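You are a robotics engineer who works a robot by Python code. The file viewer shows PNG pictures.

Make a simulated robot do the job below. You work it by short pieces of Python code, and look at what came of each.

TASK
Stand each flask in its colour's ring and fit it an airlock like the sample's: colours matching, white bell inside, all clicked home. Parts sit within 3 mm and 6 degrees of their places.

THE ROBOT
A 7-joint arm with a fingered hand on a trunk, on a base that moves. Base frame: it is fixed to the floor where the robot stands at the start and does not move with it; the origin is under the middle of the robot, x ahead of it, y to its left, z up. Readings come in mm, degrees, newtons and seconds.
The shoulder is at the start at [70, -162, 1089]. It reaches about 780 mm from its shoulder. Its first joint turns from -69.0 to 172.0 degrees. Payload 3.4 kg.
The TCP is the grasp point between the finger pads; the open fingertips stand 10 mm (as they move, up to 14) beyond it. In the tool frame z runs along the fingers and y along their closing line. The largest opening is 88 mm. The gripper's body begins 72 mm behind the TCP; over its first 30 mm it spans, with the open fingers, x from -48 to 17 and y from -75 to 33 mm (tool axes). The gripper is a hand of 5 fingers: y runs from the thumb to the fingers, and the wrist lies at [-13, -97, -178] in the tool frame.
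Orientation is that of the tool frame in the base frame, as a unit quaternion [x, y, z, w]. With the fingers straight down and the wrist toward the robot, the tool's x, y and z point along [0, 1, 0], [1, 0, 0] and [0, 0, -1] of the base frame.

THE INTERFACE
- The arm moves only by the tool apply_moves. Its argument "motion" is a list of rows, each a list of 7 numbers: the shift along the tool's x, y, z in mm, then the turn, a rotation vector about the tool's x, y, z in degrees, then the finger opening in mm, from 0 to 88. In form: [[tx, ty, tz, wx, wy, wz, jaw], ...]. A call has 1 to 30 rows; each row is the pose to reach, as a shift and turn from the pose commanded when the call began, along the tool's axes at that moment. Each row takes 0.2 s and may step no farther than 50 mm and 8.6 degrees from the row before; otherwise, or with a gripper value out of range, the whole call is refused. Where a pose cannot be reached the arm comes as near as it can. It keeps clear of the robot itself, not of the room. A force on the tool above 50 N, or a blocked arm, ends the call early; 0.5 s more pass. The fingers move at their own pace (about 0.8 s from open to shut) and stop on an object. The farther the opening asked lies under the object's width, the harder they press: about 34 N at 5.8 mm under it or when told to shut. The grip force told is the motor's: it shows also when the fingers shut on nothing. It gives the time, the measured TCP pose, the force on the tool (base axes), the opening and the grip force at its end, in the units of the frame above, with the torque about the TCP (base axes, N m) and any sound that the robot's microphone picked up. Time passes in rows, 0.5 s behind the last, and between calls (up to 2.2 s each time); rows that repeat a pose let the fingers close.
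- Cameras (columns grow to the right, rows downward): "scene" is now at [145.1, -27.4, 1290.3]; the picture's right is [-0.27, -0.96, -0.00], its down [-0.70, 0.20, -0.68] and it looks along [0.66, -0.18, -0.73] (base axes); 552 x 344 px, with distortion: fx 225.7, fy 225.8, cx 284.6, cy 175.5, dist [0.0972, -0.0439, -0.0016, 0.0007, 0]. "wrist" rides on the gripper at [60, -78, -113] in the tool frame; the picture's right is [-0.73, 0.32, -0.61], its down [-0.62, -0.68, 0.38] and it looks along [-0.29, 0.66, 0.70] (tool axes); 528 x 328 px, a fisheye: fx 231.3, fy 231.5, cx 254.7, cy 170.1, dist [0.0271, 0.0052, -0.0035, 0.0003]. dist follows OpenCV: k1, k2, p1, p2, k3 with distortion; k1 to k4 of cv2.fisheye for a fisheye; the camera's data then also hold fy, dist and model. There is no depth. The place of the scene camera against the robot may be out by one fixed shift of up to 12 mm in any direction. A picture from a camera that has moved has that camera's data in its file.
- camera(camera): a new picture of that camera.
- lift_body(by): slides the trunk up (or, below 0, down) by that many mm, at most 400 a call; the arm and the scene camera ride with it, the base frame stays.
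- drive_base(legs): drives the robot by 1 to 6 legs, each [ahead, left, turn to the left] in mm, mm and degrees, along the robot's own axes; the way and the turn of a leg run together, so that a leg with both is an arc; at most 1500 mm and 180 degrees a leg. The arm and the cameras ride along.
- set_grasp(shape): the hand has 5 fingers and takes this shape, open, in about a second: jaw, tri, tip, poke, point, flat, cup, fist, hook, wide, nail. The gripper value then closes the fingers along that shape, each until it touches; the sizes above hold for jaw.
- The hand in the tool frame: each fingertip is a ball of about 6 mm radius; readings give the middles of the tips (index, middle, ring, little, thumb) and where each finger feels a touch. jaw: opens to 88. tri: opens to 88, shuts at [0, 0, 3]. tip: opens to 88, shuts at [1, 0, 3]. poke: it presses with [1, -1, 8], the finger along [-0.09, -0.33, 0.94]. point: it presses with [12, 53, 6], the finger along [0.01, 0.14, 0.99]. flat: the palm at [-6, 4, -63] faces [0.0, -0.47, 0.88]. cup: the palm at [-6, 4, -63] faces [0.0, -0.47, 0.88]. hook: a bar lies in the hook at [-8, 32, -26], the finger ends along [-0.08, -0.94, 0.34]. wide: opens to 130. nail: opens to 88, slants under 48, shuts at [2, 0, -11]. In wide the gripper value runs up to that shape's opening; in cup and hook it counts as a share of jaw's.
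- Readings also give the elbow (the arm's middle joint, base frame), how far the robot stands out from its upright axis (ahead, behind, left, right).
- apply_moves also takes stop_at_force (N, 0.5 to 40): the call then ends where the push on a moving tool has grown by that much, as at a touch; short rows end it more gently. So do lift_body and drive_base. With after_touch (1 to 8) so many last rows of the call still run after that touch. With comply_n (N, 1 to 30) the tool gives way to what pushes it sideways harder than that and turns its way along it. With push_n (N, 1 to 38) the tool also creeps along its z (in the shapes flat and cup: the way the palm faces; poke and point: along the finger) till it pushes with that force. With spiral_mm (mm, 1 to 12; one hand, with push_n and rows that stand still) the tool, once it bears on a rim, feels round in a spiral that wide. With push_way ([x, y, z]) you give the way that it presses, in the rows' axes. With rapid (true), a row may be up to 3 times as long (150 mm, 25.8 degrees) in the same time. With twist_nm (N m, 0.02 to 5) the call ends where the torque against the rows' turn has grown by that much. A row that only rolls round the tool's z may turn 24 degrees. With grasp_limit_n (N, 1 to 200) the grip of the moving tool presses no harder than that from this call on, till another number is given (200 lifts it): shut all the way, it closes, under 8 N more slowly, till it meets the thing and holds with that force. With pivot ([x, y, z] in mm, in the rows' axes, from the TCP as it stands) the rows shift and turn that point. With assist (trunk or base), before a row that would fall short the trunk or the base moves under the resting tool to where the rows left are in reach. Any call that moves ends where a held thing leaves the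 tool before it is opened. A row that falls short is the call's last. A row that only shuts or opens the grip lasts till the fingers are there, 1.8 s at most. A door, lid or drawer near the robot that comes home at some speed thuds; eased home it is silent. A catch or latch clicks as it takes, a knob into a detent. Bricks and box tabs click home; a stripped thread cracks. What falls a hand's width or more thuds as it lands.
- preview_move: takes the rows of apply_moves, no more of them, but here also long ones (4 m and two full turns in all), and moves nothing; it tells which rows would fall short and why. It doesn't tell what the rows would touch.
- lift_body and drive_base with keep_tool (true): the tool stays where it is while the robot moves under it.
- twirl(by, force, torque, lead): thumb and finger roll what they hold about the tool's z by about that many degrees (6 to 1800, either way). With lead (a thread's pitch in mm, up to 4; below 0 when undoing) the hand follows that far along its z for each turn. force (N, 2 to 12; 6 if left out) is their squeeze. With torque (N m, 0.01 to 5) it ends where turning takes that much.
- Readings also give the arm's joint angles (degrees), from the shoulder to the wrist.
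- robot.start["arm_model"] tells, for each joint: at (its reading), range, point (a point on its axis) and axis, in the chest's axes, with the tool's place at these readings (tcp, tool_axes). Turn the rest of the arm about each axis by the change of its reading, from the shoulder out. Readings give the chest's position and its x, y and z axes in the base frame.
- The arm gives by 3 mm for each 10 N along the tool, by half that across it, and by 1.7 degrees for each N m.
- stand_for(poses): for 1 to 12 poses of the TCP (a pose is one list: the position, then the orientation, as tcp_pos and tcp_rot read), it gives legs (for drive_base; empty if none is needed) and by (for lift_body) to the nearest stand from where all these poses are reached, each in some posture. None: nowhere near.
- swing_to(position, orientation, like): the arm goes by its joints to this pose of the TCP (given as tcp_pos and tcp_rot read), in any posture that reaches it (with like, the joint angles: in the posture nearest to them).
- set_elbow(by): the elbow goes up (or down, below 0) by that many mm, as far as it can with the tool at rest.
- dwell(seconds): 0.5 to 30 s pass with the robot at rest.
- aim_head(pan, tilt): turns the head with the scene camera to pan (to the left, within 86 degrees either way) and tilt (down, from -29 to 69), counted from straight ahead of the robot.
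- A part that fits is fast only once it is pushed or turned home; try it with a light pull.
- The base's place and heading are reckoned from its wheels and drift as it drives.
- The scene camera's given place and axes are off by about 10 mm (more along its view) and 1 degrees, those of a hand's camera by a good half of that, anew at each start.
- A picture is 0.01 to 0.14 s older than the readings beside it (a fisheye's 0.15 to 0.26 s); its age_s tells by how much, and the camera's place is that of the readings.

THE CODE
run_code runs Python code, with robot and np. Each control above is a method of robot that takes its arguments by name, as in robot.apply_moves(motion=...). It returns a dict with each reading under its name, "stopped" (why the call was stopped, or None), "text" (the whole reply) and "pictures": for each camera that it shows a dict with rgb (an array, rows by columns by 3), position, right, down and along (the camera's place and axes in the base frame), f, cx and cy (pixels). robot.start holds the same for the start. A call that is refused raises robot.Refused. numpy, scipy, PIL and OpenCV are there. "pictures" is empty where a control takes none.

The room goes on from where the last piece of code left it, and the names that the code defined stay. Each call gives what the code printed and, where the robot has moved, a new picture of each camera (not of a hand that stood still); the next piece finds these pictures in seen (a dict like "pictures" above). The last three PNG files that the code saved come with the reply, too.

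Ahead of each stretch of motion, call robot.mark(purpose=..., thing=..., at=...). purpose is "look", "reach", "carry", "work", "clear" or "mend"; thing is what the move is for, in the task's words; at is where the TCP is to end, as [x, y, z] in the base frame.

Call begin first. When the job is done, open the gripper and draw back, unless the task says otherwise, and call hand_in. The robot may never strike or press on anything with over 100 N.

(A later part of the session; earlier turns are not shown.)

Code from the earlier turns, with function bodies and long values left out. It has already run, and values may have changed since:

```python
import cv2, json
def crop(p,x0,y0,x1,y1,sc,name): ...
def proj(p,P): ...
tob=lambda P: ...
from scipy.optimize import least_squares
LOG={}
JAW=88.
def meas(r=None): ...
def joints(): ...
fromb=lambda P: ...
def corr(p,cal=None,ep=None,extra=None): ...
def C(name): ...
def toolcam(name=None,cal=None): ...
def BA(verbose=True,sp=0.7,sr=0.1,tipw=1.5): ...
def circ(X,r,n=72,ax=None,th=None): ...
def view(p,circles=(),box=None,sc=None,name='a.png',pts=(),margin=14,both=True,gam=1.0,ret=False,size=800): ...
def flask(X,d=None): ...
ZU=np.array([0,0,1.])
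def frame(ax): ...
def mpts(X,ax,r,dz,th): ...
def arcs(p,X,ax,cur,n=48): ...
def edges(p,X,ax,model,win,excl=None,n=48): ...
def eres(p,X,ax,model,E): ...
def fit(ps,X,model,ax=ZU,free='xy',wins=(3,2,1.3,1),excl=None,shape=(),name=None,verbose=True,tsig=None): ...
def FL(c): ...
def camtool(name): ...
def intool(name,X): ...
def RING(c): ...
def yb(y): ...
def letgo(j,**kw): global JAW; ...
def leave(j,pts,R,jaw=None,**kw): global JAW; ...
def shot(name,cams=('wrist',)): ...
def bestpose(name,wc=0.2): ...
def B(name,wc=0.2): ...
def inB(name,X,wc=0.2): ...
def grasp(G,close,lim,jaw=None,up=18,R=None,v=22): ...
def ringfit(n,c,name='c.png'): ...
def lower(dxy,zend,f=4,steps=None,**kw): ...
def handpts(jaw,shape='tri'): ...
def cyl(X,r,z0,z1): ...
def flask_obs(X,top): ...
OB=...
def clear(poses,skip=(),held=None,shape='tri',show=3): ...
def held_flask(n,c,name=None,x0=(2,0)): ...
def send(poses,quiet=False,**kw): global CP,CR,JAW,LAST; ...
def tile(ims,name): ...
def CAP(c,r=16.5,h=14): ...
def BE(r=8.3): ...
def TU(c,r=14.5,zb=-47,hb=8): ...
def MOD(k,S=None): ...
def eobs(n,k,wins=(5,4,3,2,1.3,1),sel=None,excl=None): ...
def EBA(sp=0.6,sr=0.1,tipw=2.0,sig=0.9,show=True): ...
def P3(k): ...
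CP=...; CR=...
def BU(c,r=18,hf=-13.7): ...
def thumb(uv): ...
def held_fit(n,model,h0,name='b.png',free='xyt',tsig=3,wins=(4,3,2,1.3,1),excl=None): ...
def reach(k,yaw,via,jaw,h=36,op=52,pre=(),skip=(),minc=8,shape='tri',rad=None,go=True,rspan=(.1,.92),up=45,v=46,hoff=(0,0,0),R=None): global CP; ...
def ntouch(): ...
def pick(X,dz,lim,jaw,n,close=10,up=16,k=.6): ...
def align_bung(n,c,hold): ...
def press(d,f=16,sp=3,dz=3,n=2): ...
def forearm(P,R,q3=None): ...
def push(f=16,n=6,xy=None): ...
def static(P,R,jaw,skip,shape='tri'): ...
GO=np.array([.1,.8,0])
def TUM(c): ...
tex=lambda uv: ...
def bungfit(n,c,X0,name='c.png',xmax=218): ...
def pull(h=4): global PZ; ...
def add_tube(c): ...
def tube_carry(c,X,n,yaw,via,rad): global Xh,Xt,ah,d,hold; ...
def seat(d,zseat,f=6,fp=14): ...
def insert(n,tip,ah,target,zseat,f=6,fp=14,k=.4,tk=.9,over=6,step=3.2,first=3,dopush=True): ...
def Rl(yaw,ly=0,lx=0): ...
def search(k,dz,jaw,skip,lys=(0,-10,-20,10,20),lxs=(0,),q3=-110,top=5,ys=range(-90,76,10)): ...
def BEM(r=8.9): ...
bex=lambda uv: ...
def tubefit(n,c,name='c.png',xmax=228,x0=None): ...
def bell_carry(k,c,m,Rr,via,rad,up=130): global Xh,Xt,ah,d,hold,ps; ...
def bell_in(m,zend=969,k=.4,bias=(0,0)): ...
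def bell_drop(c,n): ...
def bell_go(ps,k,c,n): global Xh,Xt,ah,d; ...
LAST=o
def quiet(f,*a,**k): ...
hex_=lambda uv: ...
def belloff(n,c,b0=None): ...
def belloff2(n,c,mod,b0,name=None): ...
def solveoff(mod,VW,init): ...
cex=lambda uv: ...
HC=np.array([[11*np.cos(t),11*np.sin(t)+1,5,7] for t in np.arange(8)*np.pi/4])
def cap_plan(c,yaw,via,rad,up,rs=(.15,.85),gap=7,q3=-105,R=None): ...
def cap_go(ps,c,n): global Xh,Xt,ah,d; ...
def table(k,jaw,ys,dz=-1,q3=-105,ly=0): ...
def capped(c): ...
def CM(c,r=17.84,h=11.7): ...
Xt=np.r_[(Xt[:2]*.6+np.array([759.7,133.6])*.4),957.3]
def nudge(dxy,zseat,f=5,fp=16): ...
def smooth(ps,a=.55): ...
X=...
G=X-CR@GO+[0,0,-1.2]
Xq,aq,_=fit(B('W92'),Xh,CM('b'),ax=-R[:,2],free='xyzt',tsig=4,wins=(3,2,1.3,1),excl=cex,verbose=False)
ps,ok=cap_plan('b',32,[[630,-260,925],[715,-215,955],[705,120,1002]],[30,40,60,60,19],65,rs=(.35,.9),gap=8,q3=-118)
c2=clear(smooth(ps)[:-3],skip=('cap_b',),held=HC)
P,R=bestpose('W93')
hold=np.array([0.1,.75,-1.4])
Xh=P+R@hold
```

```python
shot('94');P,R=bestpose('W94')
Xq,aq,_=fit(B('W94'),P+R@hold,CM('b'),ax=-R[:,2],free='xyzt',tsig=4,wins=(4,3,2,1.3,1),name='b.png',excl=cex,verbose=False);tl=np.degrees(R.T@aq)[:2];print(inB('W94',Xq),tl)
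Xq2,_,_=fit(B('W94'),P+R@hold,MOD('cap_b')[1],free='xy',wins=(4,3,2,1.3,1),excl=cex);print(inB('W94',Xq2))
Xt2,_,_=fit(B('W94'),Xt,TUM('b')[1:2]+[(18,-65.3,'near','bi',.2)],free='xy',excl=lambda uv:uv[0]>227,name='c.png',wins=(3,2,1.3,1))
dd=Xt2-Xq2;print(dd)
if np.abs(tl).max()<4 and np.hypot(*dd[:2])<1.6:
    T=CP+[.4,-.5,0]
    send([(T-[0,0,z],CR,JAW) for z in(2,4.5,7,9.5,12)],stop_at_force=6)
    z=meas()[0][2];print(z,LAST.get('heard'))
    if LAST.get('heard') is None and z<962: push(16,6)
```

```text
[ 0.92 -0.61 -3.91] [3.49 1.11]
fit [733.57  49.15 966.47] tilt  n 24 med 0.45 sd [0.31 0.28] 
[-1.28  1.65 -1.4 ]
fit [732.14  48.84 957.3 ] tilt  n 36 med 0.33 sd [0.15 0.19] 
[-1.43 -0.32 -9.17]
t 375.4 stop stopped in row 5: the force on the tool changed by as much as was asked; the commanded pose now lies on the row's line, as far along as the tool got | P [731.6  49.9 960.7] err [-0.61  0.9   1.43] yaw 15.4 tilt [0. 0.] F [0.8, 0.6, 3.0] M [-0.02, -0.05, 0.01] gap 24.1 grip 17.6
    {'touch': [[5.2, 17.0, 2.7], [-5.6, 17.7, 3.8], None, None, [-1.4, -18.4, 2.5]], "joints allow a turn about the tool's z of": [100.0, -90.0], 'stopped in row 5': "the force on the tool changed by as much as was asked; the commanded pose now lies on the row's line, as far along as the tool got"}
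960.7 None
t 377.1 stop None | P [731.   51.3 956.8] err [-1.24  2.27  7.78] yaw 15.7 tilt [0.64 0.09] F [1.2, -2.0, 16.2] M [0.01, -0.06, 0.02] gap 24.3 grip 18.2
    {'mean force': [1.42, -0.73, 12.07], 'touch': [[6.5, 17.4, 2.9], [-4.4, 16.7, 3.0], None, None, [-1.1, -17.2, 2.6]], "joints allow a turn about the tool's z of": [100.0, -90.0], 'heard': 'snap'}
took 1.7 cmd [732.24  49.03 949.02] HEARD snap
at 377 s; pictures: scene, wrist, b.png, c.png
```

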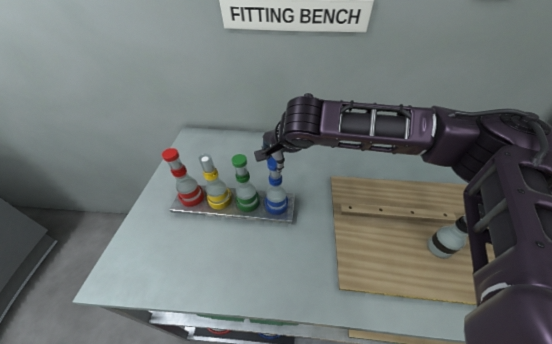

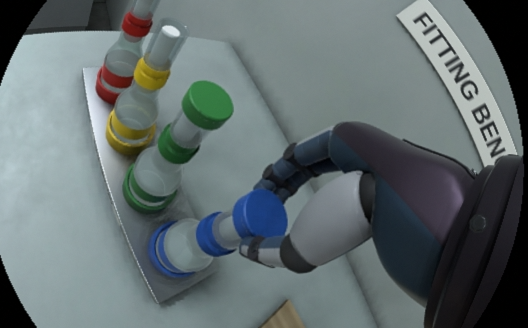

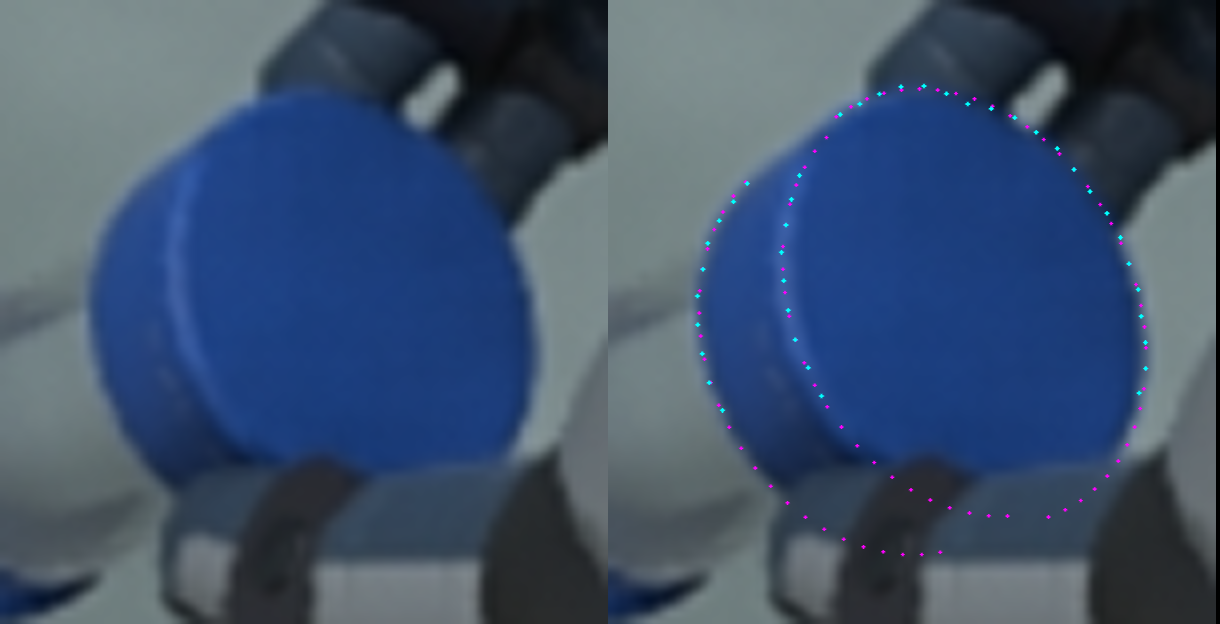

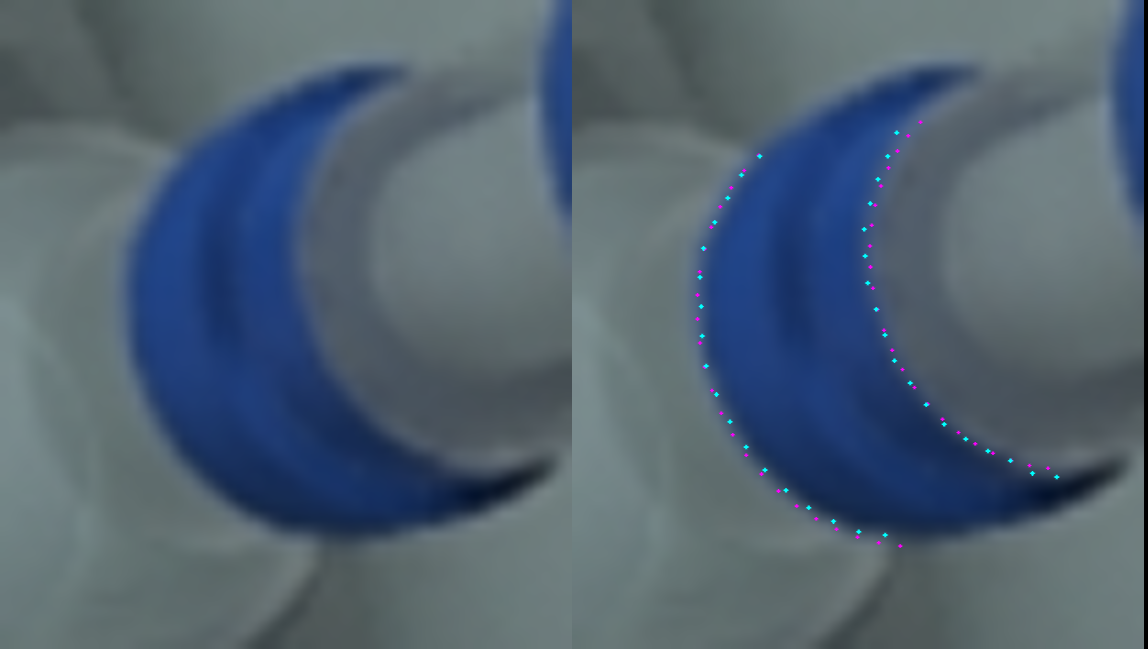

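```python
pull(6);print(PZ,CP)
shot('95');P,R=bestpose('W95')
Xq,aq,_=fit(B('W95'),P+R@hold,CM('b'),ax=-R[:,2],free='xyzt',tsig=4,wins=(4,3,2,1.3,1),name=None,excl=cex,verbose=False);print(inB('W95',Xq),np.degrees(R.T@aq)[:2])
capped('b')
sc_=fromb([705,-325,785]);cand=[]
for n in LOG:
    if n[0]!='W': continue
    try: p=B(n)
    except Exception as e: continue
    uv=proj(p,np.array([sc_]))[0];dist=np.linalg.norm(sc_-p['position'])
    if (sc_-p['position'])@p['along']>0 and 10<uv[0]<520 and 10<uv[1]<325: cand.append((round(dist),n,uv.round().tolist()))
print(sorted(cand)[:25])
```

```text
t 378.1 stop None | P [733.1  49.  963.2] err [ 0.86 -0.03  0.4 ] yaw 15.5 tilt [0.16 0.02] F [-0.4, -0.7, -1.8] M [-0.02, -0.03, 0.03] gap 24.1 grip 18.5
    {'mean force': [0.3, -0.12, -1.6], 'touch': [[5.6, 17.4, 3.3], [-4.6, 16.2, 2.9], None, None, [0.8, -18.3, 2.4]], "joints allow a turn about the tool's z of": [100.0, -90.0]}
[732.24  49.03 956.8 ] [732.24  49.03 962.8 ]
[ 1.35 -1.03 -3.13] [-0.93  0.88]
Traceback (most recent call last):
  File "code141", line 12, in <module>
    if (sc_-p['position'])@p['along']>0 and 10<uv[0]<520 and 10<uv[1]<325: cand.append((round(dist),n,uv.round().tolist()))
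                                               ~~^^^
IndexError: invalid index to scalar variable.
at 378 s; pictures: scene, wrist
```

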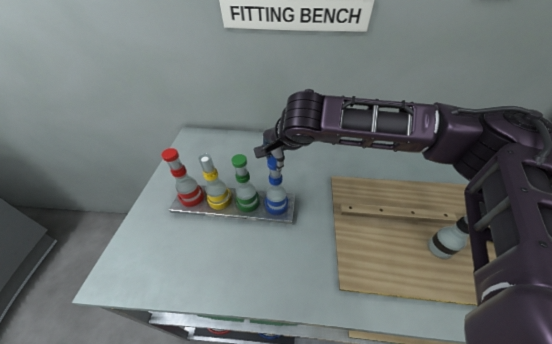

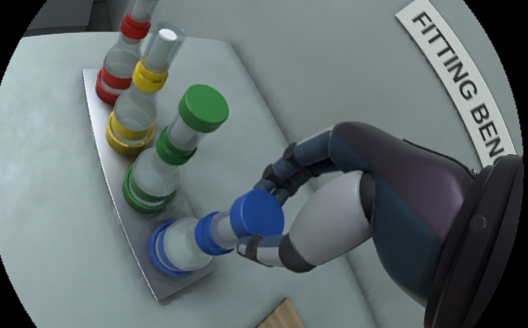

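```python
cand=[]
for n in LOG:
    if n[0]!='W': continue
    try: p=B(n)
    except Exception as e: continue
    uv=np.array(proj(p,np.array([sc_]))).reshape(-1);dist=np.linalg.norm(sc_-p['position'])
    if (sc_-p['position'])@p['along']>0 and 10<uv[0]<520 and 10<uv[1]<325 and not(285<uv[0] and 125<uv[1]<270): cand.append((round(dist),n,uv.round().tolist()))
cand=sorted(cand);print(cand[:25])
def box(u0,u1,v0,v1,z0,z1):
    L=[]
    for z in(z0,z1):
        for a,b in(((u0,v0),(u1,v0)),((u1,v0),(u1,v1)),((u1,v1),(u0,v1)),((u0,v1),(u0,v0))):
            L+=[fromb([a[0]+(b[0]-a[0])*t,a[1]+(b[1]-a[1])*t,z]) for t in np.linspace(0,1,8)]
    return np.array(L)
ims=[view(B(n),[box(696,714,-369,-281,769,802)],ret=True,both=False,size=450,margin=16) for _,n,_ in cand[:6]]
tile(ims[:3],'a.png');tile(ims[3:],'b.png')
```

```text
[(220, 'W39', [229.0, 71.0]), (237, 'W12', [231.0, 311.0]), (244, 'W38', [208.0, 97.0]), (251, 'W35', [360.0, 272.0]), (273, 'W34', [329.0, 276.0]), (284, 'W11', [206.0, 301.0]), (341, 'W20', [278.0, 145.0]), (347, 'W76', [344.0, 276.0]), (347, 'W77', [344.0, 276.0]), (357, 'W75', [323.0, 276.0]), (374, 'W19', [258.0, 159.0]), (382, 'W53', [384.0, 318.0]), (402, 'W52', [358.0, 319.0]), (439, 'W6', [366.0, 299.0]), (439, 'W7', [367.0, 299.0]), (468, 'W5', [338.0, 302.0]), (692, 'W2', [368.0, 284.0]), (698, 'W3', [308.0, 272.0])]
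at 378 s; pictures: a.png, b.png
```

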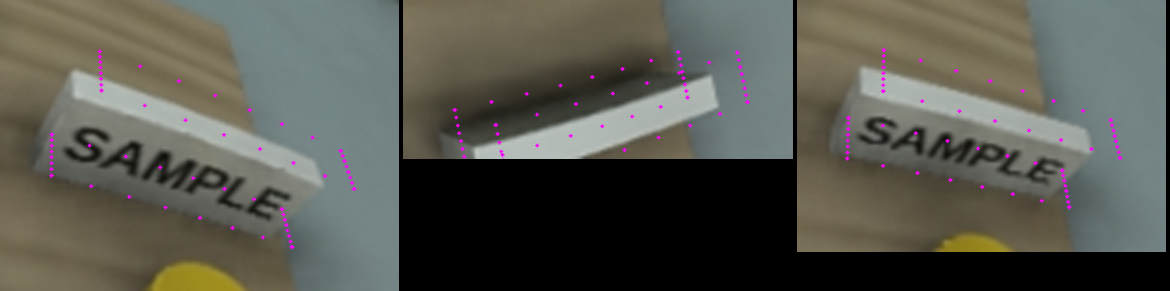

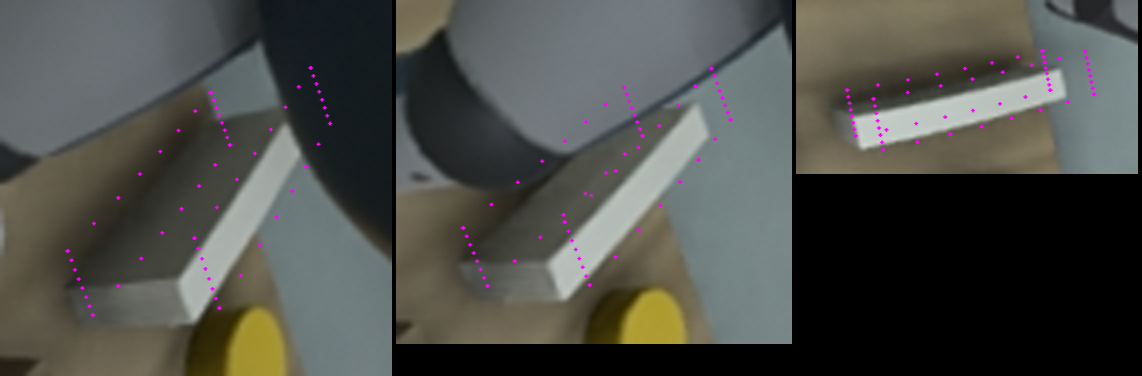

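```python
info=[]
ims=[]
for n in('W39','W12','W34','W11'):
    p=B(n);uv=np.array(proj(p,box(696,714,-369,-281,769,802)));x0,y0=int(uv[:,0].min()-12),int(uv[:,1].min()-10);x1,y1=int(uv[:,0].max()+6),min(328,int(uv[:,1].max()+10))
    im=cv2.resize(p['rgb'][y0:y1,x0:x1],None,fx=6,fy=6,interpolation=cv2.INTER_CUBIC);ims.append(im);info.append((n,x0,y0,im.shape))
print(info);tile(ims[:2],'a.png');tile(ims[2:],'b.png')
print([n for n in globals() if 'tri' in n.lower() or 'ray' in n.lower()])
```

```text
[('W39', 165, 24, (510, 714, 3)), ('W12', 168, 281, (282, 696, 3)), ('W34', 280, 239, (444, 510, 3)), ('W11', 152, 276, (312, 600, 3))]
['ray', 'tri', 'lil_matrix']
at 378 s; pictures: a.png, b.png
```

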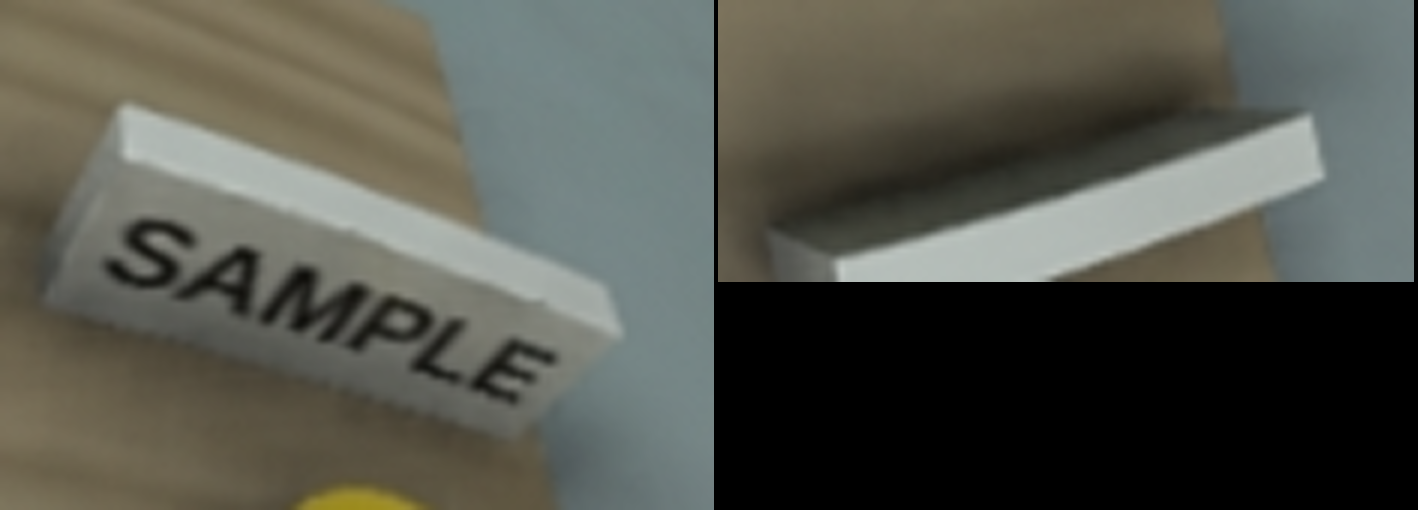

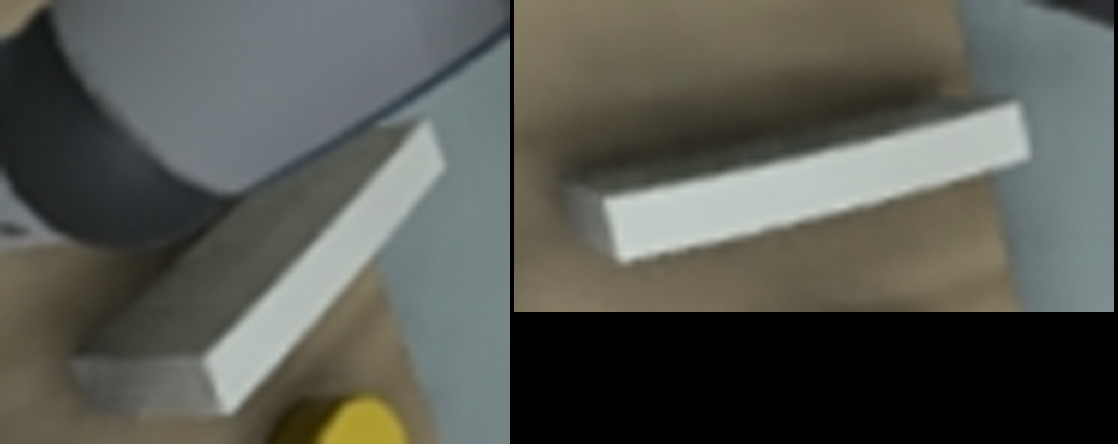

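```python
O={'W39':(165,24,0),'W12':(168,281,718),'W34':(280,239,0),'W11':(152,276,514)}
cor={'LB':{'W39':(122,103),'W12':(836,260),'W34':(204,357),'W11':(606,197)},
     'LF':{'W39':(126,158),'W34':(224,413),'W11':(622,263)},
     'RB':{'W39':(604,283),'W12':(1310,114),'W34':(426,120),'W11':(1017,101)},
     'RF':{'W39':(623,334),'W12':(1325,176),'W34':(445,163),'W11':(1030,156)}}
for k,ob in cor.items():
    def f(X): return np.concatenate([np.array(proj(B(n),np.array([X]))).reshape(-1)-(np.array([O[n][0]+(u-O[n][2]+.5)/6-.5,O[n][1]+(v+.5)/6-.5])) for n,(u,v) in ob.items()])
    r=least_squares(f,sc_);print(k,tob(r.x),np.abs(r.fun).max())
print(tob(P3('cap_y')))
```

```text
LB [ 707.62 -274.82  797.9 ] 0.7829224532219428
LF [ 696.01 -275.36  797.37] 0.4746531798132594
RB [ 708.4  -358.76  798.2 ] 0.6562956992662521
RF [ 697.18 -359.6   798.  ] 0.7155674453707661
[ 648.19 -320.11  780.89]
at 378 s; pictures: none, as the robot has not moved
```

```python
OB['sign']=[(fromb([702.3,v,0])[:2],6.2,767,798.5) for v in np.arange(-355,-277,4.)]
allk=list(OB)
for ly in(0,3,5):
  for y in(-40,-45,-50,-55,-60):
    R=Rl(y,ly);P=P3('cap_y')-R@GO+[0,0,-1]
    print(ly,y,'sign',static(P,R,43,[k for k in allk if k!='sign'])[0],'sample',static(P,R,43,[k for k in allk if k!='sample'])[0],[(q3,forearm(P,R,q3)[0]) for q3 in(-90,-105,-125,-140)],forearm(P,R,-115)[1].astype(int))
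```

```text
0 -40 sign 5 sample 7 [(-90, 38.9), (-105, 38.9), (-125, 38.9), (-140, 38.9)] [  70   96 -116   83   39  -28   95]
0 -45 sign 7 sample 10 [(-90, 30.5), (-105, 30.5), (-125, 30.5), (-140, 30.5)] [  71   95 -116   84   40  -32   98]
0 -50 sign 8 sample 15 [(-90, 22.3), (-105, 22.3), (-125, 22.3), (-140, 22.3)] [  72   94 -117   84   41  -36  102]
0 -55 sign 11 sample 15 [(-90, 14.6), (-105, 14.6), (-125, 14.6), (-140, 14.6)] [  74   94 -118   84   42  -41  105]
0 -60 sign 13 sample 7 [(-90, 7.5), (-105, 7.5), (-125, 7.5), (-140, 7.5)] [  77   93 -120   84   44  -44  108]
3 -40 sign 6 sample 10 [(-90, 47.8), (-105, 47.8), (-125, 47.8), (-140, 47.8)] [  69   96 -116   83   38  -24   97]
3 -45 sign 7 sample 11 [(-90, 39.1), (-105, 39.1), (-125, 39.1), (-140, 39.1)] [  71   96 -116   84   38  -29  101]
3 -50 sign 9 sample 15 [(-90, 30.5), (-105, 30.5), (-125, 30.5), (-140, 30.5)] [  72   95 -117   84   39  -33  105]
3 -55 sign 11 sample 20 [(-90, 22.2), (-105, 22.2), (-125, 22.2), (-140, 22.2)] [  73   95 -118   85   40  -37  108]
3 -60 sign 14 sample 14 [(-90, 14.2), (-105, 14.2), (-125, 14.2), (-140, 14.2)] [  67   93 -111   85   42  -41  112]
5 -40 sign 6 sample 12 [(-90, 53.8), (-105, 53.8), (-125, 53.8), (-140, 53.8)] [  69   97 -117   82   37  -21   99]
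5 -45 sign 8 sample 13 [(-90, 44.9), (-105, 44.9), (-125, 44.9), (-140, 44.9)] [  65   96 -113   84   37  -26  105]
5 -50 sign 10 sample 15 [(-90, 36.1), (-105, 36.1), (-125, 36.1), (-140, 36.1)] [  66   96 -113   84   37  -30  108]
5 -55 sign 12 sample 19 [(-90, 27.4), (-105, 27.4), (-125, 27.4), (-140, 27.4)] [  67   95 -113   85   39  -35  111]
5 -60 sign 14 sample 19 [(-90, 19.0), (-105, 19.0), (-125, 19.0), (-140, 19.0)] [  68   94 -113   85   40  -39  114]
at 378 s; pictures: none, as the robot has not moved
```

```python
pre=[PZ+[.3,0,3.5],PZ+[.3,0,2.3]]
Ry=Rl(-55,3)
ps=reach('cap_y',0,[[715,120,1003],[730,-190,915],[657,-324,893],[648,-320,845]],44,h=30,op=48,pre=pre,go=False,rad=[30,70,70,40,20],up=47,rspan=(.2,.88),v=42,R=Ry)
clear(ps,skip=('fl_b',),show=4);clear(smooth(ps),skip=('fl_b',),show=4)
for P,R,j in ps[8:]: print(tob(P).round(),forearm(P,R,-100),forearm(P,R,-120)[1][5])
```

```text
25 rows: every row is in reach
clearance [('fl_b', -7.0, 0, [0.0, -11.0, 2.0]), ('sample', 19.9, 24, [62.0, -82.0, -118.0]), ('cap_y', 21.5, 24, [-7.0, 28.0, 3.0])]
clearance [('sample', 19.9, 24, [62.0, -82.0, -118.0]), ('cap_y', 21.5, 24, [-7.0, 28.0, 3.0]), ('sign', 21.7, 24, [8.0, 30.0, -1.0]), ('fl_g', 40.1, 2, [9.0, 39.0, -14.0])]
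clearance [('sample', 20.0, 24, [62.0, -82.0, -118.0]), ('sign', 24.1, 24, [7.0, 28.0, 3.0]), ('cap_y', 27.7, 24, [-7.0, 28.0, 3.0]), ('fl_g', 40.1, 2, [9.0, 39.0, -14.0])]
[715.  99. 995.] (190.8, array([ 105.,   71., -101.,  117.,   67.,  -62.,   49.])) -56.0
[718.  60. 986.] (181.3, array([102.,  77., -99., 118.,  64., -63.,  52.])) -58.0
[720.  21. 975.] (172.3, array([ 100.,   81., -100.,  118.,   61.,  -64.,   55.])) -60.0
[722. -17. 964.] (160.9, array([ 97.,  85., -98., 117.,  58., -64.,  58.])) -62.0
[724. -56. 953.] (148.2, array([ 111.,   89., -114.,  115.,   56.,  -62.,   61.])) -62.0
[725. -95. 942.] (132.7, array([  98.,   91., -103.,  112.,   55.,  -62.,   64.])) -63.0
[ 727. -134.  931.] (116.9, array([ 90.,  93., -98., 108.,  53., -60.,  67.])) -62.0
[ 724. -173.  921.] (101.7, array([ 87.,  95., -97., 104.,  53., -59.,  70.])) -62.0
[ 714. -211.  912.] (91.8, array([  90.,   98., -101.,  101.,   52.,  -59.,   73.])) -62.0
[ 699. -247.  906.] (85.1, array([  87.,  100., -100.,   99.,   52.,  -58.,   77.])) -63.0
[ 680. -283.  900.] (82.9, array([  85.,  103., -100.,   97.,   52.,  -58.,   80.])) -65.0
[ 662. -313.  890.] (81.9, array([  82.,  104., -100.,   94.,   52.,  -56.,   84.])) -64.0
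[ 652. -322.  864.] (65.9, array([  72.,  104., -100.,   93.,   50.,  -49.,   90.])) -56.0
[ 649. -320.  841.] (48.1, array([  67.,  102., -100.,   92.,   48.,  -45.,   96.])) -50.0
[ 648. -320.  824.] (37.2, array([  64.,  100., -101.,   90.,   46.,  -42.,  100.])) -47.0
[ 648. -320.  814.] (31.6, array([ 60.,  99., -99.,  89.,  44., -40., 103.])) -44.0
[ 648. -320.  811.] (30.0, array([  61.,   98., -101.,   89.,   44.,  -40.,  103.])) -43.0
at 378 s; pictures: scene, wrist
```

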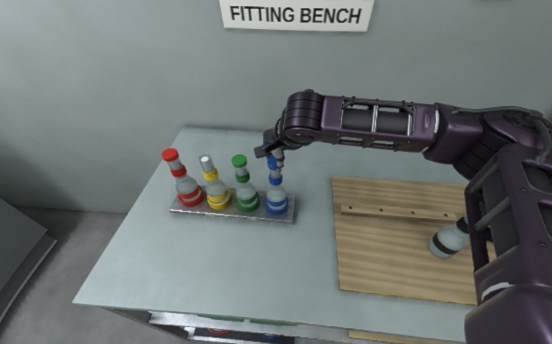

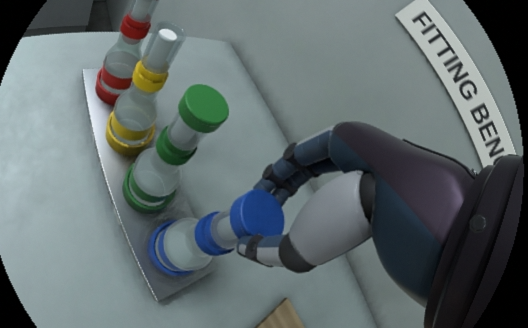

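```python
robot.mark(purpose='clear',thing='blue cap',at=[float(x) for x in pre[-1]])
send(ps[:3]);print(LAST.get('heard'))
robot.mark(purpose='reach',thing='yellow cap',at=[float(x) for x in P3('cap_y')])
send(ps[3:]);joints();shot('96',('wrist','scene'))
X,_,_=fit(B('W96'),P3('cap_y'),MOD('cap_y')[1],free='xy',wins=(5,3,2,1.3,1),name='b.png',excl=cex);print(X,P3('cap_y'),bestpose('W96',0)[0],CP)
crop(seen['scene'] if False else LOG['S96'],400,160,552,300,6,'a.png')
```

```text
t 380.7 stop None | P [732.2  50.8 959.3] err [-0.34  1.77  0.2 ] yaw 15.5 tilt [0.07 0.09] F [-0.8, 0.2, 0.4] M [-0.02, 0.01, 0.05] gap 49.8 grip 0.1
    {"joints allow a turn about the tool's z of": [100.0, -90.0]}
None
t 385.6 stop None | P [ 533.  -486.3  811.5] err [0.33 1.35 0.62] yaw -71.4 tilt [2.49 1.1 ] F [1.0, 0.8, -1.0] M [0.05, -0.02, 0.03] gap 43.9 grip 0.2
    {"joints allow a turn about the tool's z of": [80.0, -30.0]}
   q [56.6, 98.2, -96.9, 89.1, 44.6, -40.7, 103.0] elbow [252.0, -347.4, 1157.9] chest [202.1, 120.0, 1155.5] base [165.1, 117.5, 4.0] tips [[7.1, 27.1, 3.5], [-7.0, 27.7, 3.1], [-20.3, -6.7, -46.4], [-30.1, -7.1, -52.2], [-0.1, -27.8, 2.1]]
fit [ 532.22 -488.46  780.89] tilt  n 35 med 0.11 sd [0.17 0.1 ] 
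[ 532.22 -488.46  780.89] [ 533.02 -488.37  780.89] [ 533.16 -486.04  811.98] [ 532.67 -487.65  810.88]
at 386 s; pictures: scene, wrist, b.png, a.png
```

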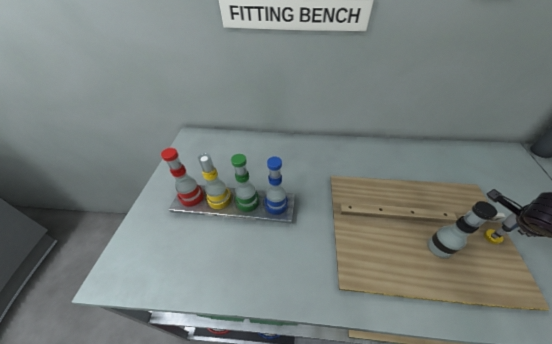

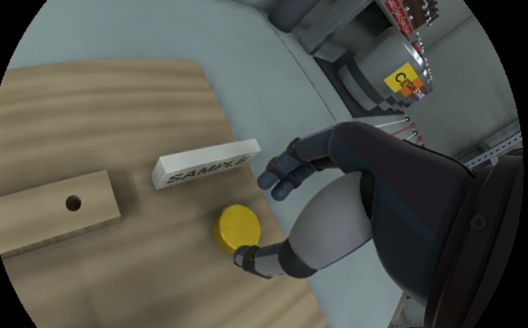

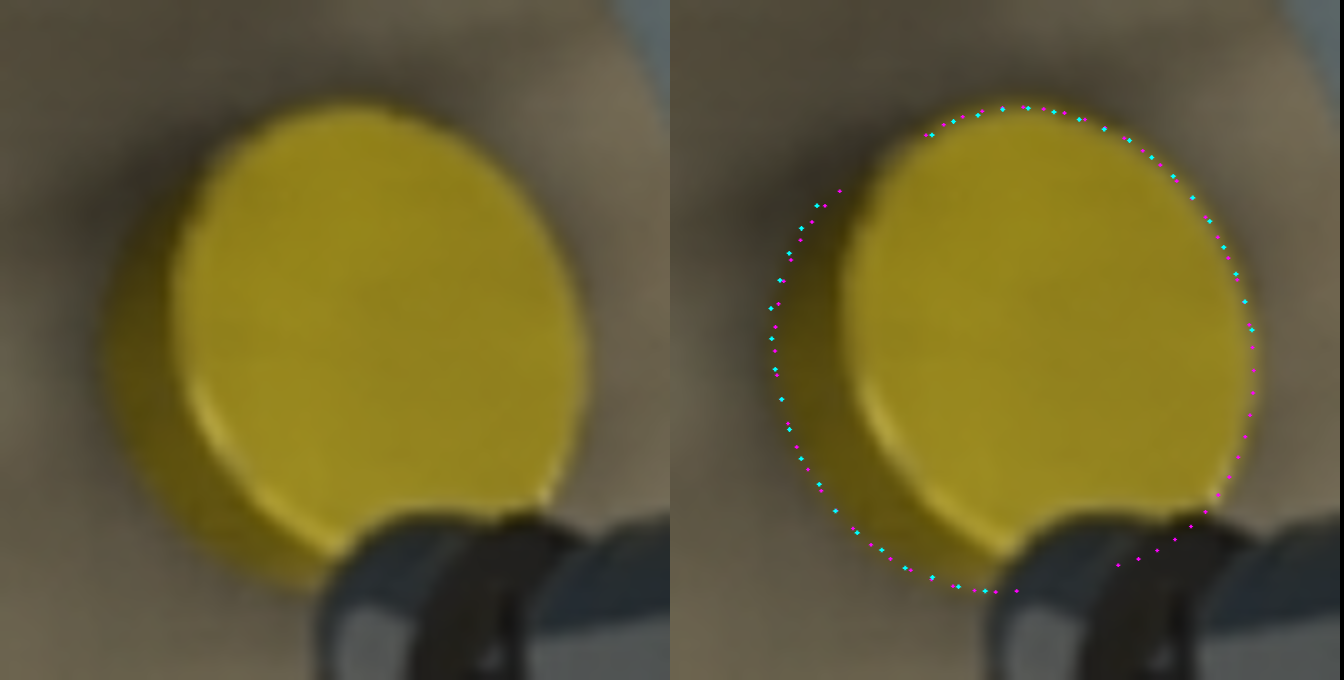

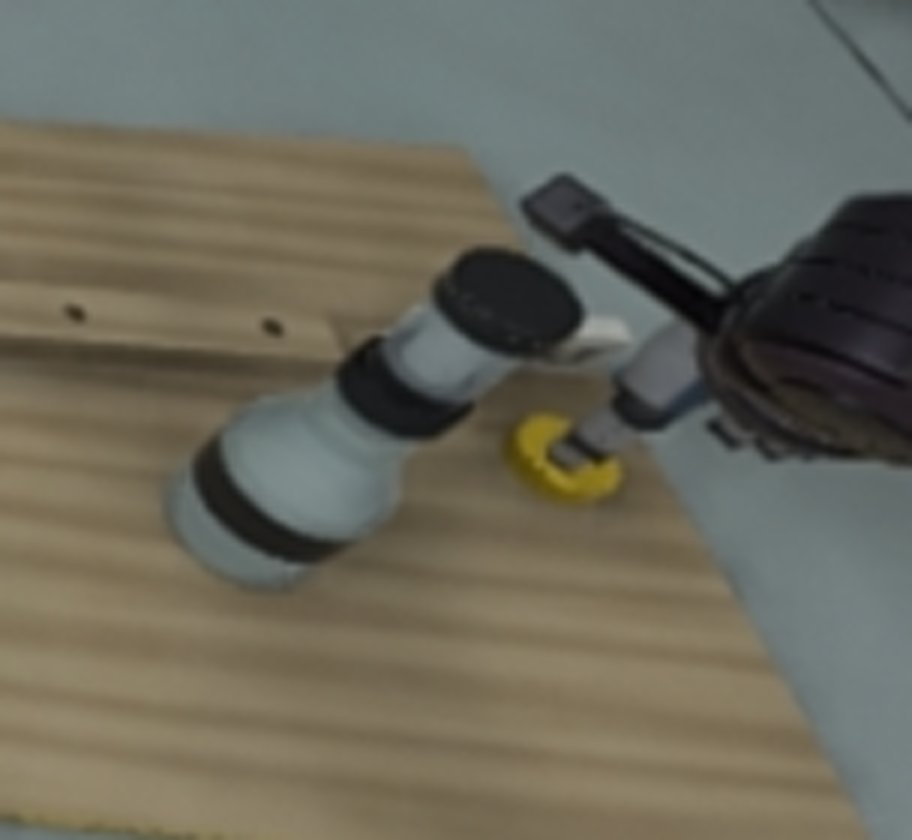

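```python
G=X-CR@GO+[0,0,-1.3];print(static(G,CR,44,['cap_y']),forearm(G,CR))
pick(X,-1.3,18,44,'W96',close=10,up=14)
shot('97');P,R=bestpose('W97')
Xh,ah,_=fit(B('W97'),np.r_[(P+R@GO)[:2],780.9],MOD('cap_y')[1],free='xy',wins=(4,3,2,1.3,1),name='b.png',excl=cex);hold=inB('W97',Xh);print(Xh,hold,P)
Xq,aq,_=fit(B('W97'),Xh,CM('y'),ax=ZU,free='xyzt',tsig=4,wins=(3,2,1.3,1),excl=cex,verbose=False);print(inB('W97',Xq),np.degrees(R.T@aq)[:2],np.degrees(aq[:2]))
ps,ok=cap_plan('y',38,[[657,-324,895],[730,-190,920],[720,120,1003]],[30,35,70,70,19],65,rs=(.14,.8),gap=8,q3=-100,R=Rl(38,2))
print(clear(smooth(ps)[:-3],skip=('cap_y',),held=HC))
```

```text
(12, 'sign') (22.7, array([ 48.,  94., -95.,  85.,  40., -36., 110.]))
5 rows: every row is in reach
t 387.9 stop None | P [ 531.5 -488.   779.5] err [-0.07  0.7  -0.08] yaw -71.4 tilt [2.49 1.1 ] F [-0.1, 0.0, 0.5] M [0.03, -0.02, -0.03] gap 27.2 grip 18.0
    {'touch': [[6.3, 17.5, 2.8], [-5.3, 17.3, 3.5], None, None, [-0.5, -16.4, 1.5]], "joints allow a turn about the tool's z of": [80.0, -30.0]}
fit [ 532.79 -490.16  780.9 ] tilt  n 32 med 0.20 sd [0.13 0.16] 
[ 532.79 -490.16  780.9 ] [ 0.84  2.36 -0.75] [ 531.27 -488.18  780.13]
[ 1.72  0.42 -3.27] [0.7  0.78] [-1.59 -1.66]
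27 rows: every row is in reach
clearance [('sign', 17.3, 0, [9.0, 30.0, -20.0]), ('sample', 20.3, 0, [62.0, -82.0, -118.0]), ('fl_y', 22.7, 23, [-11.0, 1.0, 5.0]), ('fl_g', 23.8, 20, [-8.0, -7.0, 5.0]), ('fl_b', 25.4, 17, [-8.0, -7.0, 5.0])]
forearm 24.2 q4 [85, 88, 91, 93, 96, 99, 101, 105, 109, 113, 116, 117, 118, 117, 115, 112, 109, 105, 102, 98, 95, 91, 88, 86, 85, 85, 85] q6 [-37, -39, -44, -52, -60, -61, -62, -63, -65, -67, -68, -68, -68, -67, -65, -63, -60, -59, -59, -60, -60, -60, -60, -60, -60, -59, -59]
clearance [('sign', 17.3, 0, [9.0, 30.0, -20.0]), ('sample', 20.3, 0, [62.0, -82.0, -118.0]), ('fl_g', 23.8, 21, [-8.0, -7.0, 5.0])]
17.34346613548954
at 388 s; pictures: scene, wrist, b.png
```

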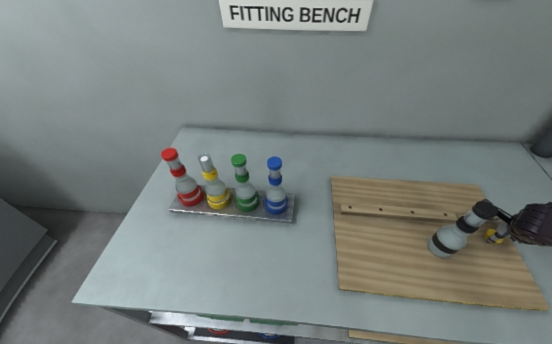

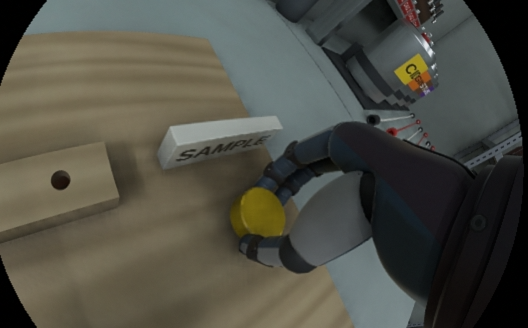

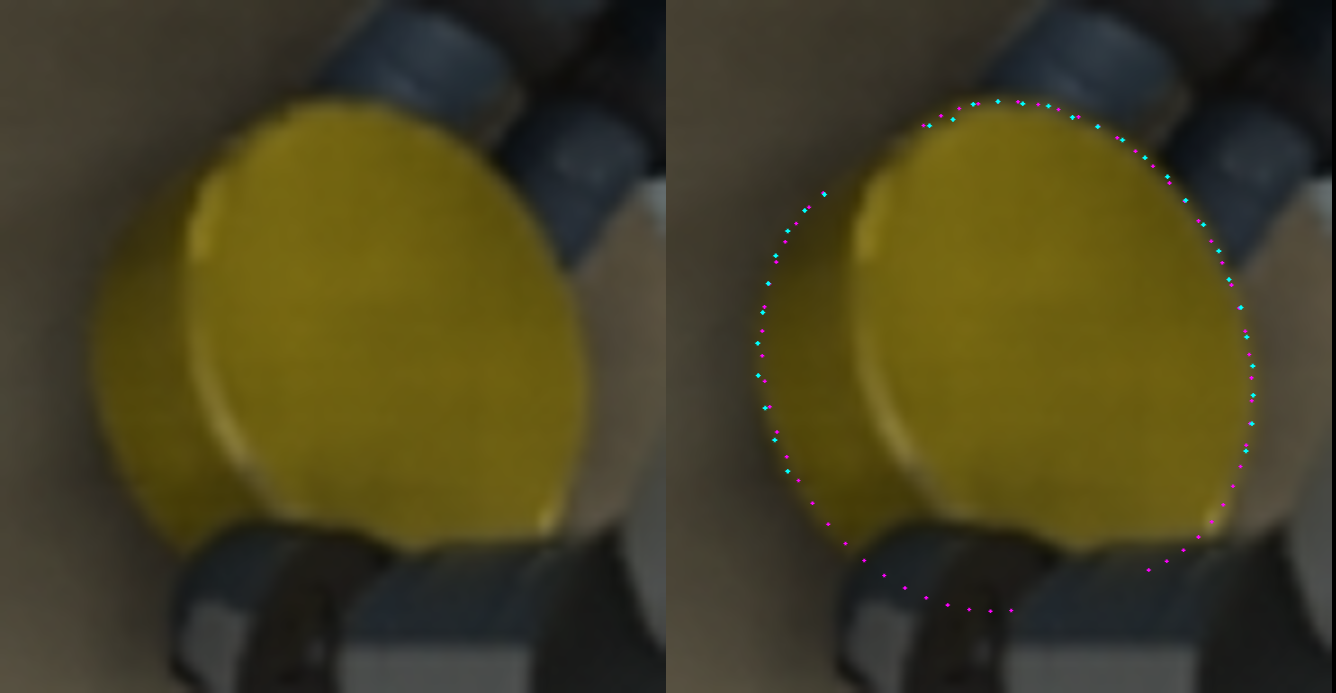

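```python
ps,ok=cap_plan('y',38,[[657,-324,895],[730,-190,920],[720,120,1007]],[30,35,70,70,19],65,rs=(.14,.8),gap=9,q3=-100,R=Rl(38,1))
if ok:
    cap_go(ps,'y','98');P,R=bestpose('W98')
    Xq,aq,_=fit(B('W98'),P+R@hold,CM('y'),ax=-R[:,2],free='xyzt',tsig=4,wins=(4,3,2,1.3,1),name='a.png',excl=cex,verbose=False);print(inB('W98',Xq),np.degrees(R.T@aq)[:2],'upright would be',np.degrees(R.T@ZU)[:2])
```

```text
27 rows: every row is in reach
clearance [('sign', 17.3, 0, [9.0, 30.0, -20.0]), ('sample', 20.3, 0, [62.0, -82.0, -118.0]), ('fl_y', 23.9, 23, [-11.0, 1.0, 5.0]), ('fl_g', 25.5, 20, [-8.0, -7.0, 5.0]), ('fl_b', 27.9, 17, [-8.0, -7.0, 5.0])]
forearm 24.2 q4 [85, 88, 91, 93, 96, 99, 101, 105, 109, 113, 116, 118, 118, 117, 115, 112, 109, 105, 102, 98, 95, 91, 88, 86, 85, 85, 85] q6 [-37, -39, -44, -52, -60, -61, -62, -63, -66, -67, -69, -69, -69, -68, -66, -64, -61, -60, -60, -61, -61, -61, -61, -61, -61, -60, -60]
t 393.7 stop None | P [782.4 215.4 976.1] err [ 0.58  2.25 -1.14] yaw 21.2 tilt [-0.72  0.77] F [0.4, -0.7, -0.1] M [-0.04, -0.02, 0.02] gap 24.8 grip 17.7
    {'touch': [[6.3, 16.6, 3.7], [-5.1, 15.9, 2.9], None, None, [1.4, -16.7, 2.2]], "joints allow a turn about the tool's z of": [70.0, -70.0]}
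   q [88.0, 16.6, -83.6, 85.1, 57.0, -71.4, 54.7] elbow [555.5, -78.4, 1144.1] chest [204.4, 121.3, 1155.1] base [165.1, 117.5, 4.0] tips [[7.9, 20.0, 2.9], [-6.5, 19.2, 3.1], [-20.4, -4.2, -55.1], [-30.5, -4.9, -58.8], [1.4, -21.8, 2.1]]
fit [782.98 216.04 977.44] tilt  n 32 med 0.22 sd [0.16 0.16] 
[ 1.53  1.24 -0.73]
fit [782.21 215.64 957.3 ] tilt  n 38 med 0.11 sd [0.12 0.15] 
pose [782.51 214.42 976.56] cmd [781.82 213.15 977.24] shift [ -0.77  -0.4  -20.14]
[ 2.18 -0.28 -2.64] [-0.06  0.02] upright would be [ 1.01 -0.28]
at 394 s; pictures: scene, wrist, b.png, c.png, a.png
```

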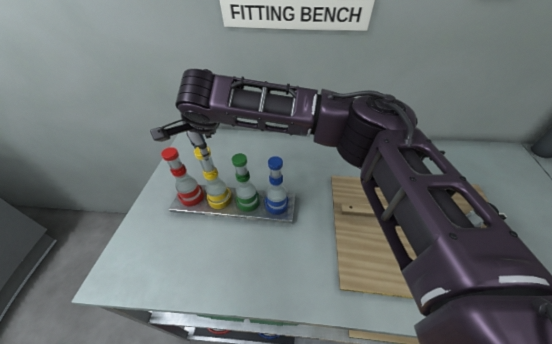

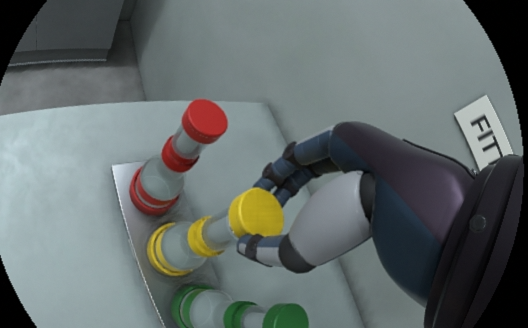

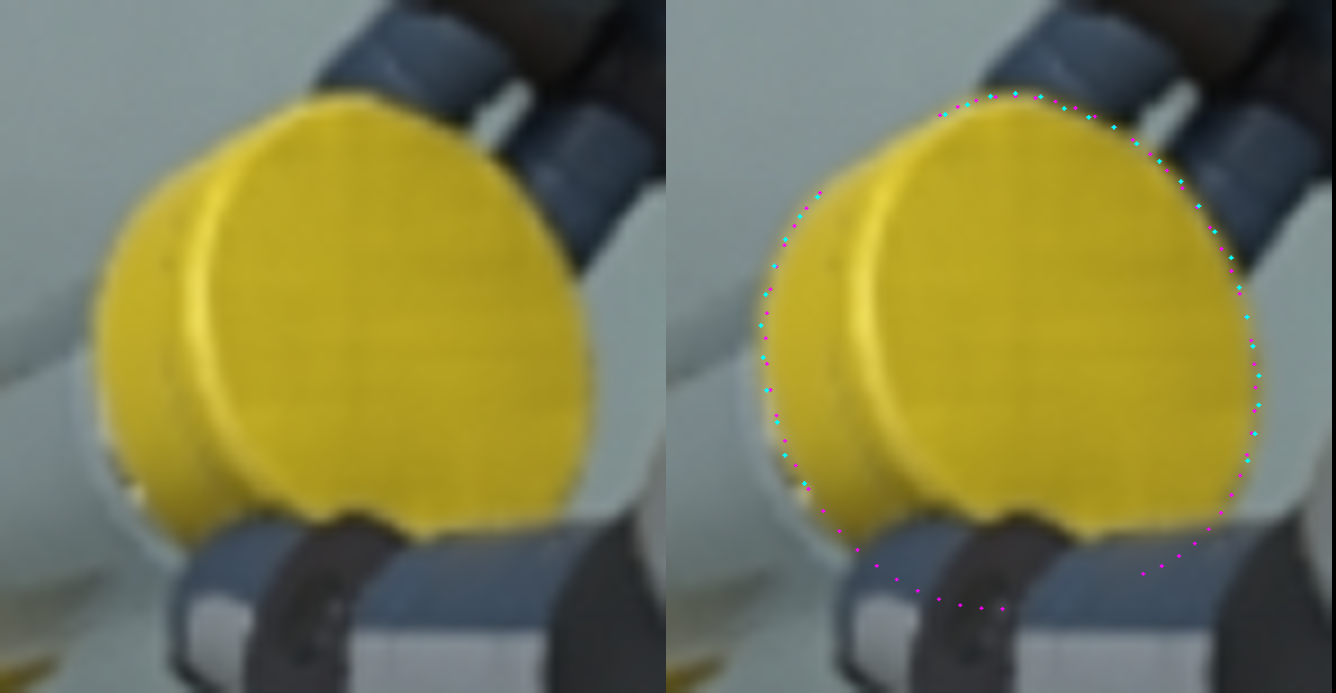

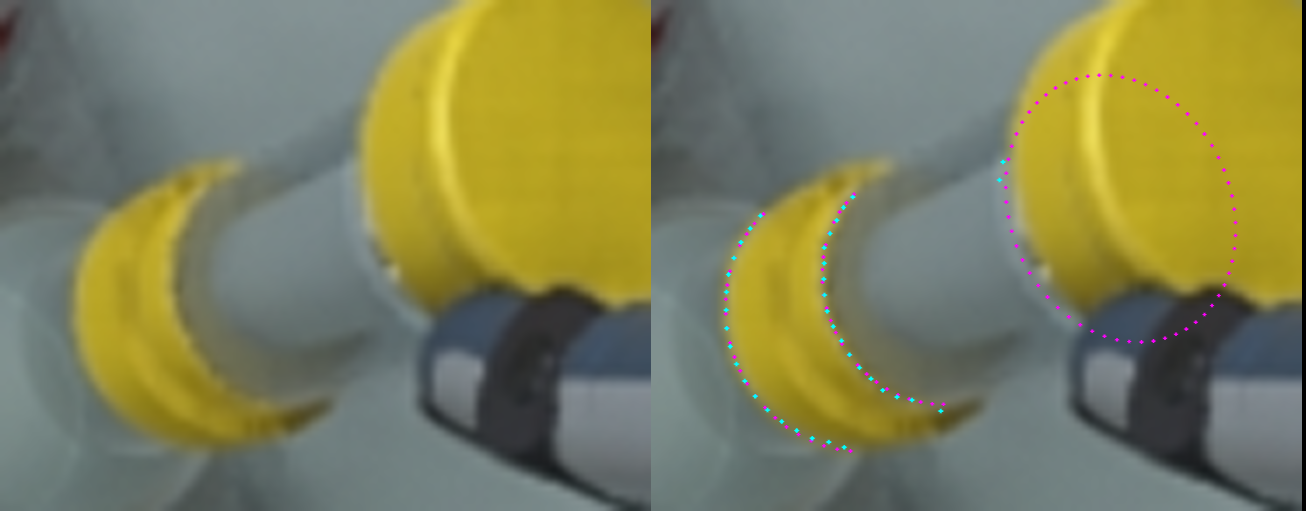

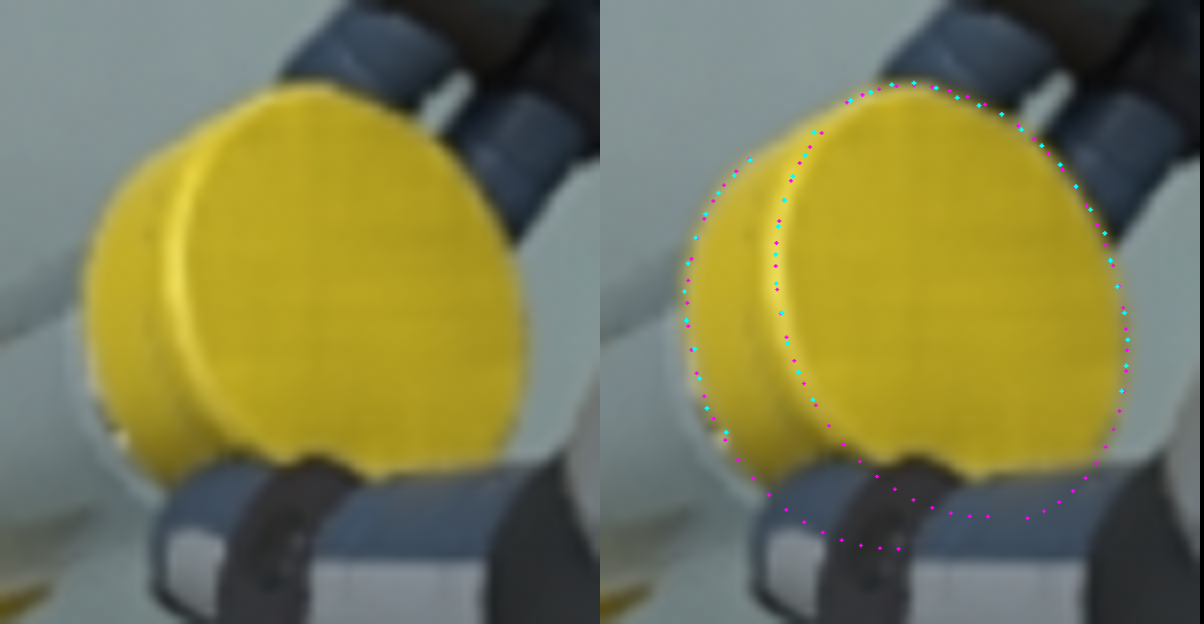

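```python
robot.mark(purpose='work',thing='yellow cap',at=[783.,214.,960.])
hold=inB('W98',Xh)
h=insert('W98',Xh-[0,0,11.7],-R[:,2],Xt+[1.2,-.3,0],960.3,f=5,fp=16,first=3,step=3,dopush=True,tk=.5,k=.4)
```

```text
shift [ 0.65 -0.11] turn [-0.42 -0.31  0.  ]
t 396.1 stop stopped in row 9: the force on the tool changed by as much as was asked; the commanded pose now lies on the row's line, as far along as the tool got | P [783.6 213.3 960.8] err [0.78 0.57 0.41] yaw 21.8 tilt [-0.12  0.64] F [0.1, 0.1, 0.9] M [0.03, 0.01, 0.02] gap 25.0 grip 17.6
    {'touch': [[6.0, 17.1, 3.0], [-5.8, 16.9, 4.1], None, None, [0.9, -16.7, 1.7]], "joints allow a turn about the tool's z of": [70.0, -70.0], 'stopped in row 9': "the force on the tool changed by as much as was asked; the commanded pose now lies on the row's line, as far along as the tool got"}
z 960.8 expected 960.3 HEARD None
t 397.5 stop None | P [783.9 213.2 957.6] err [1.19 0.34 8.27] yaw 21.9 tilt [0.42 0.82] F [1.9, -1.5, 15.3] M [0.0, -0.01, -0.08] gap 26.2 grip 18.6
    {'mean force': [1.07, -0.67, 11.29], 'touch': [[5.8, 17.6, 3.3], [-5.6, 17.1, 3.0], None, None, [-0.3, -17.2, 1.3]], "joints allow a turn about the tool's z of": [70.0, -60.0], 'heard': 'snap'}
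took 1.4 cmd [782.71 212.86 949.33] HEARD snap
at 398 s; pictures: scene, wrist
```

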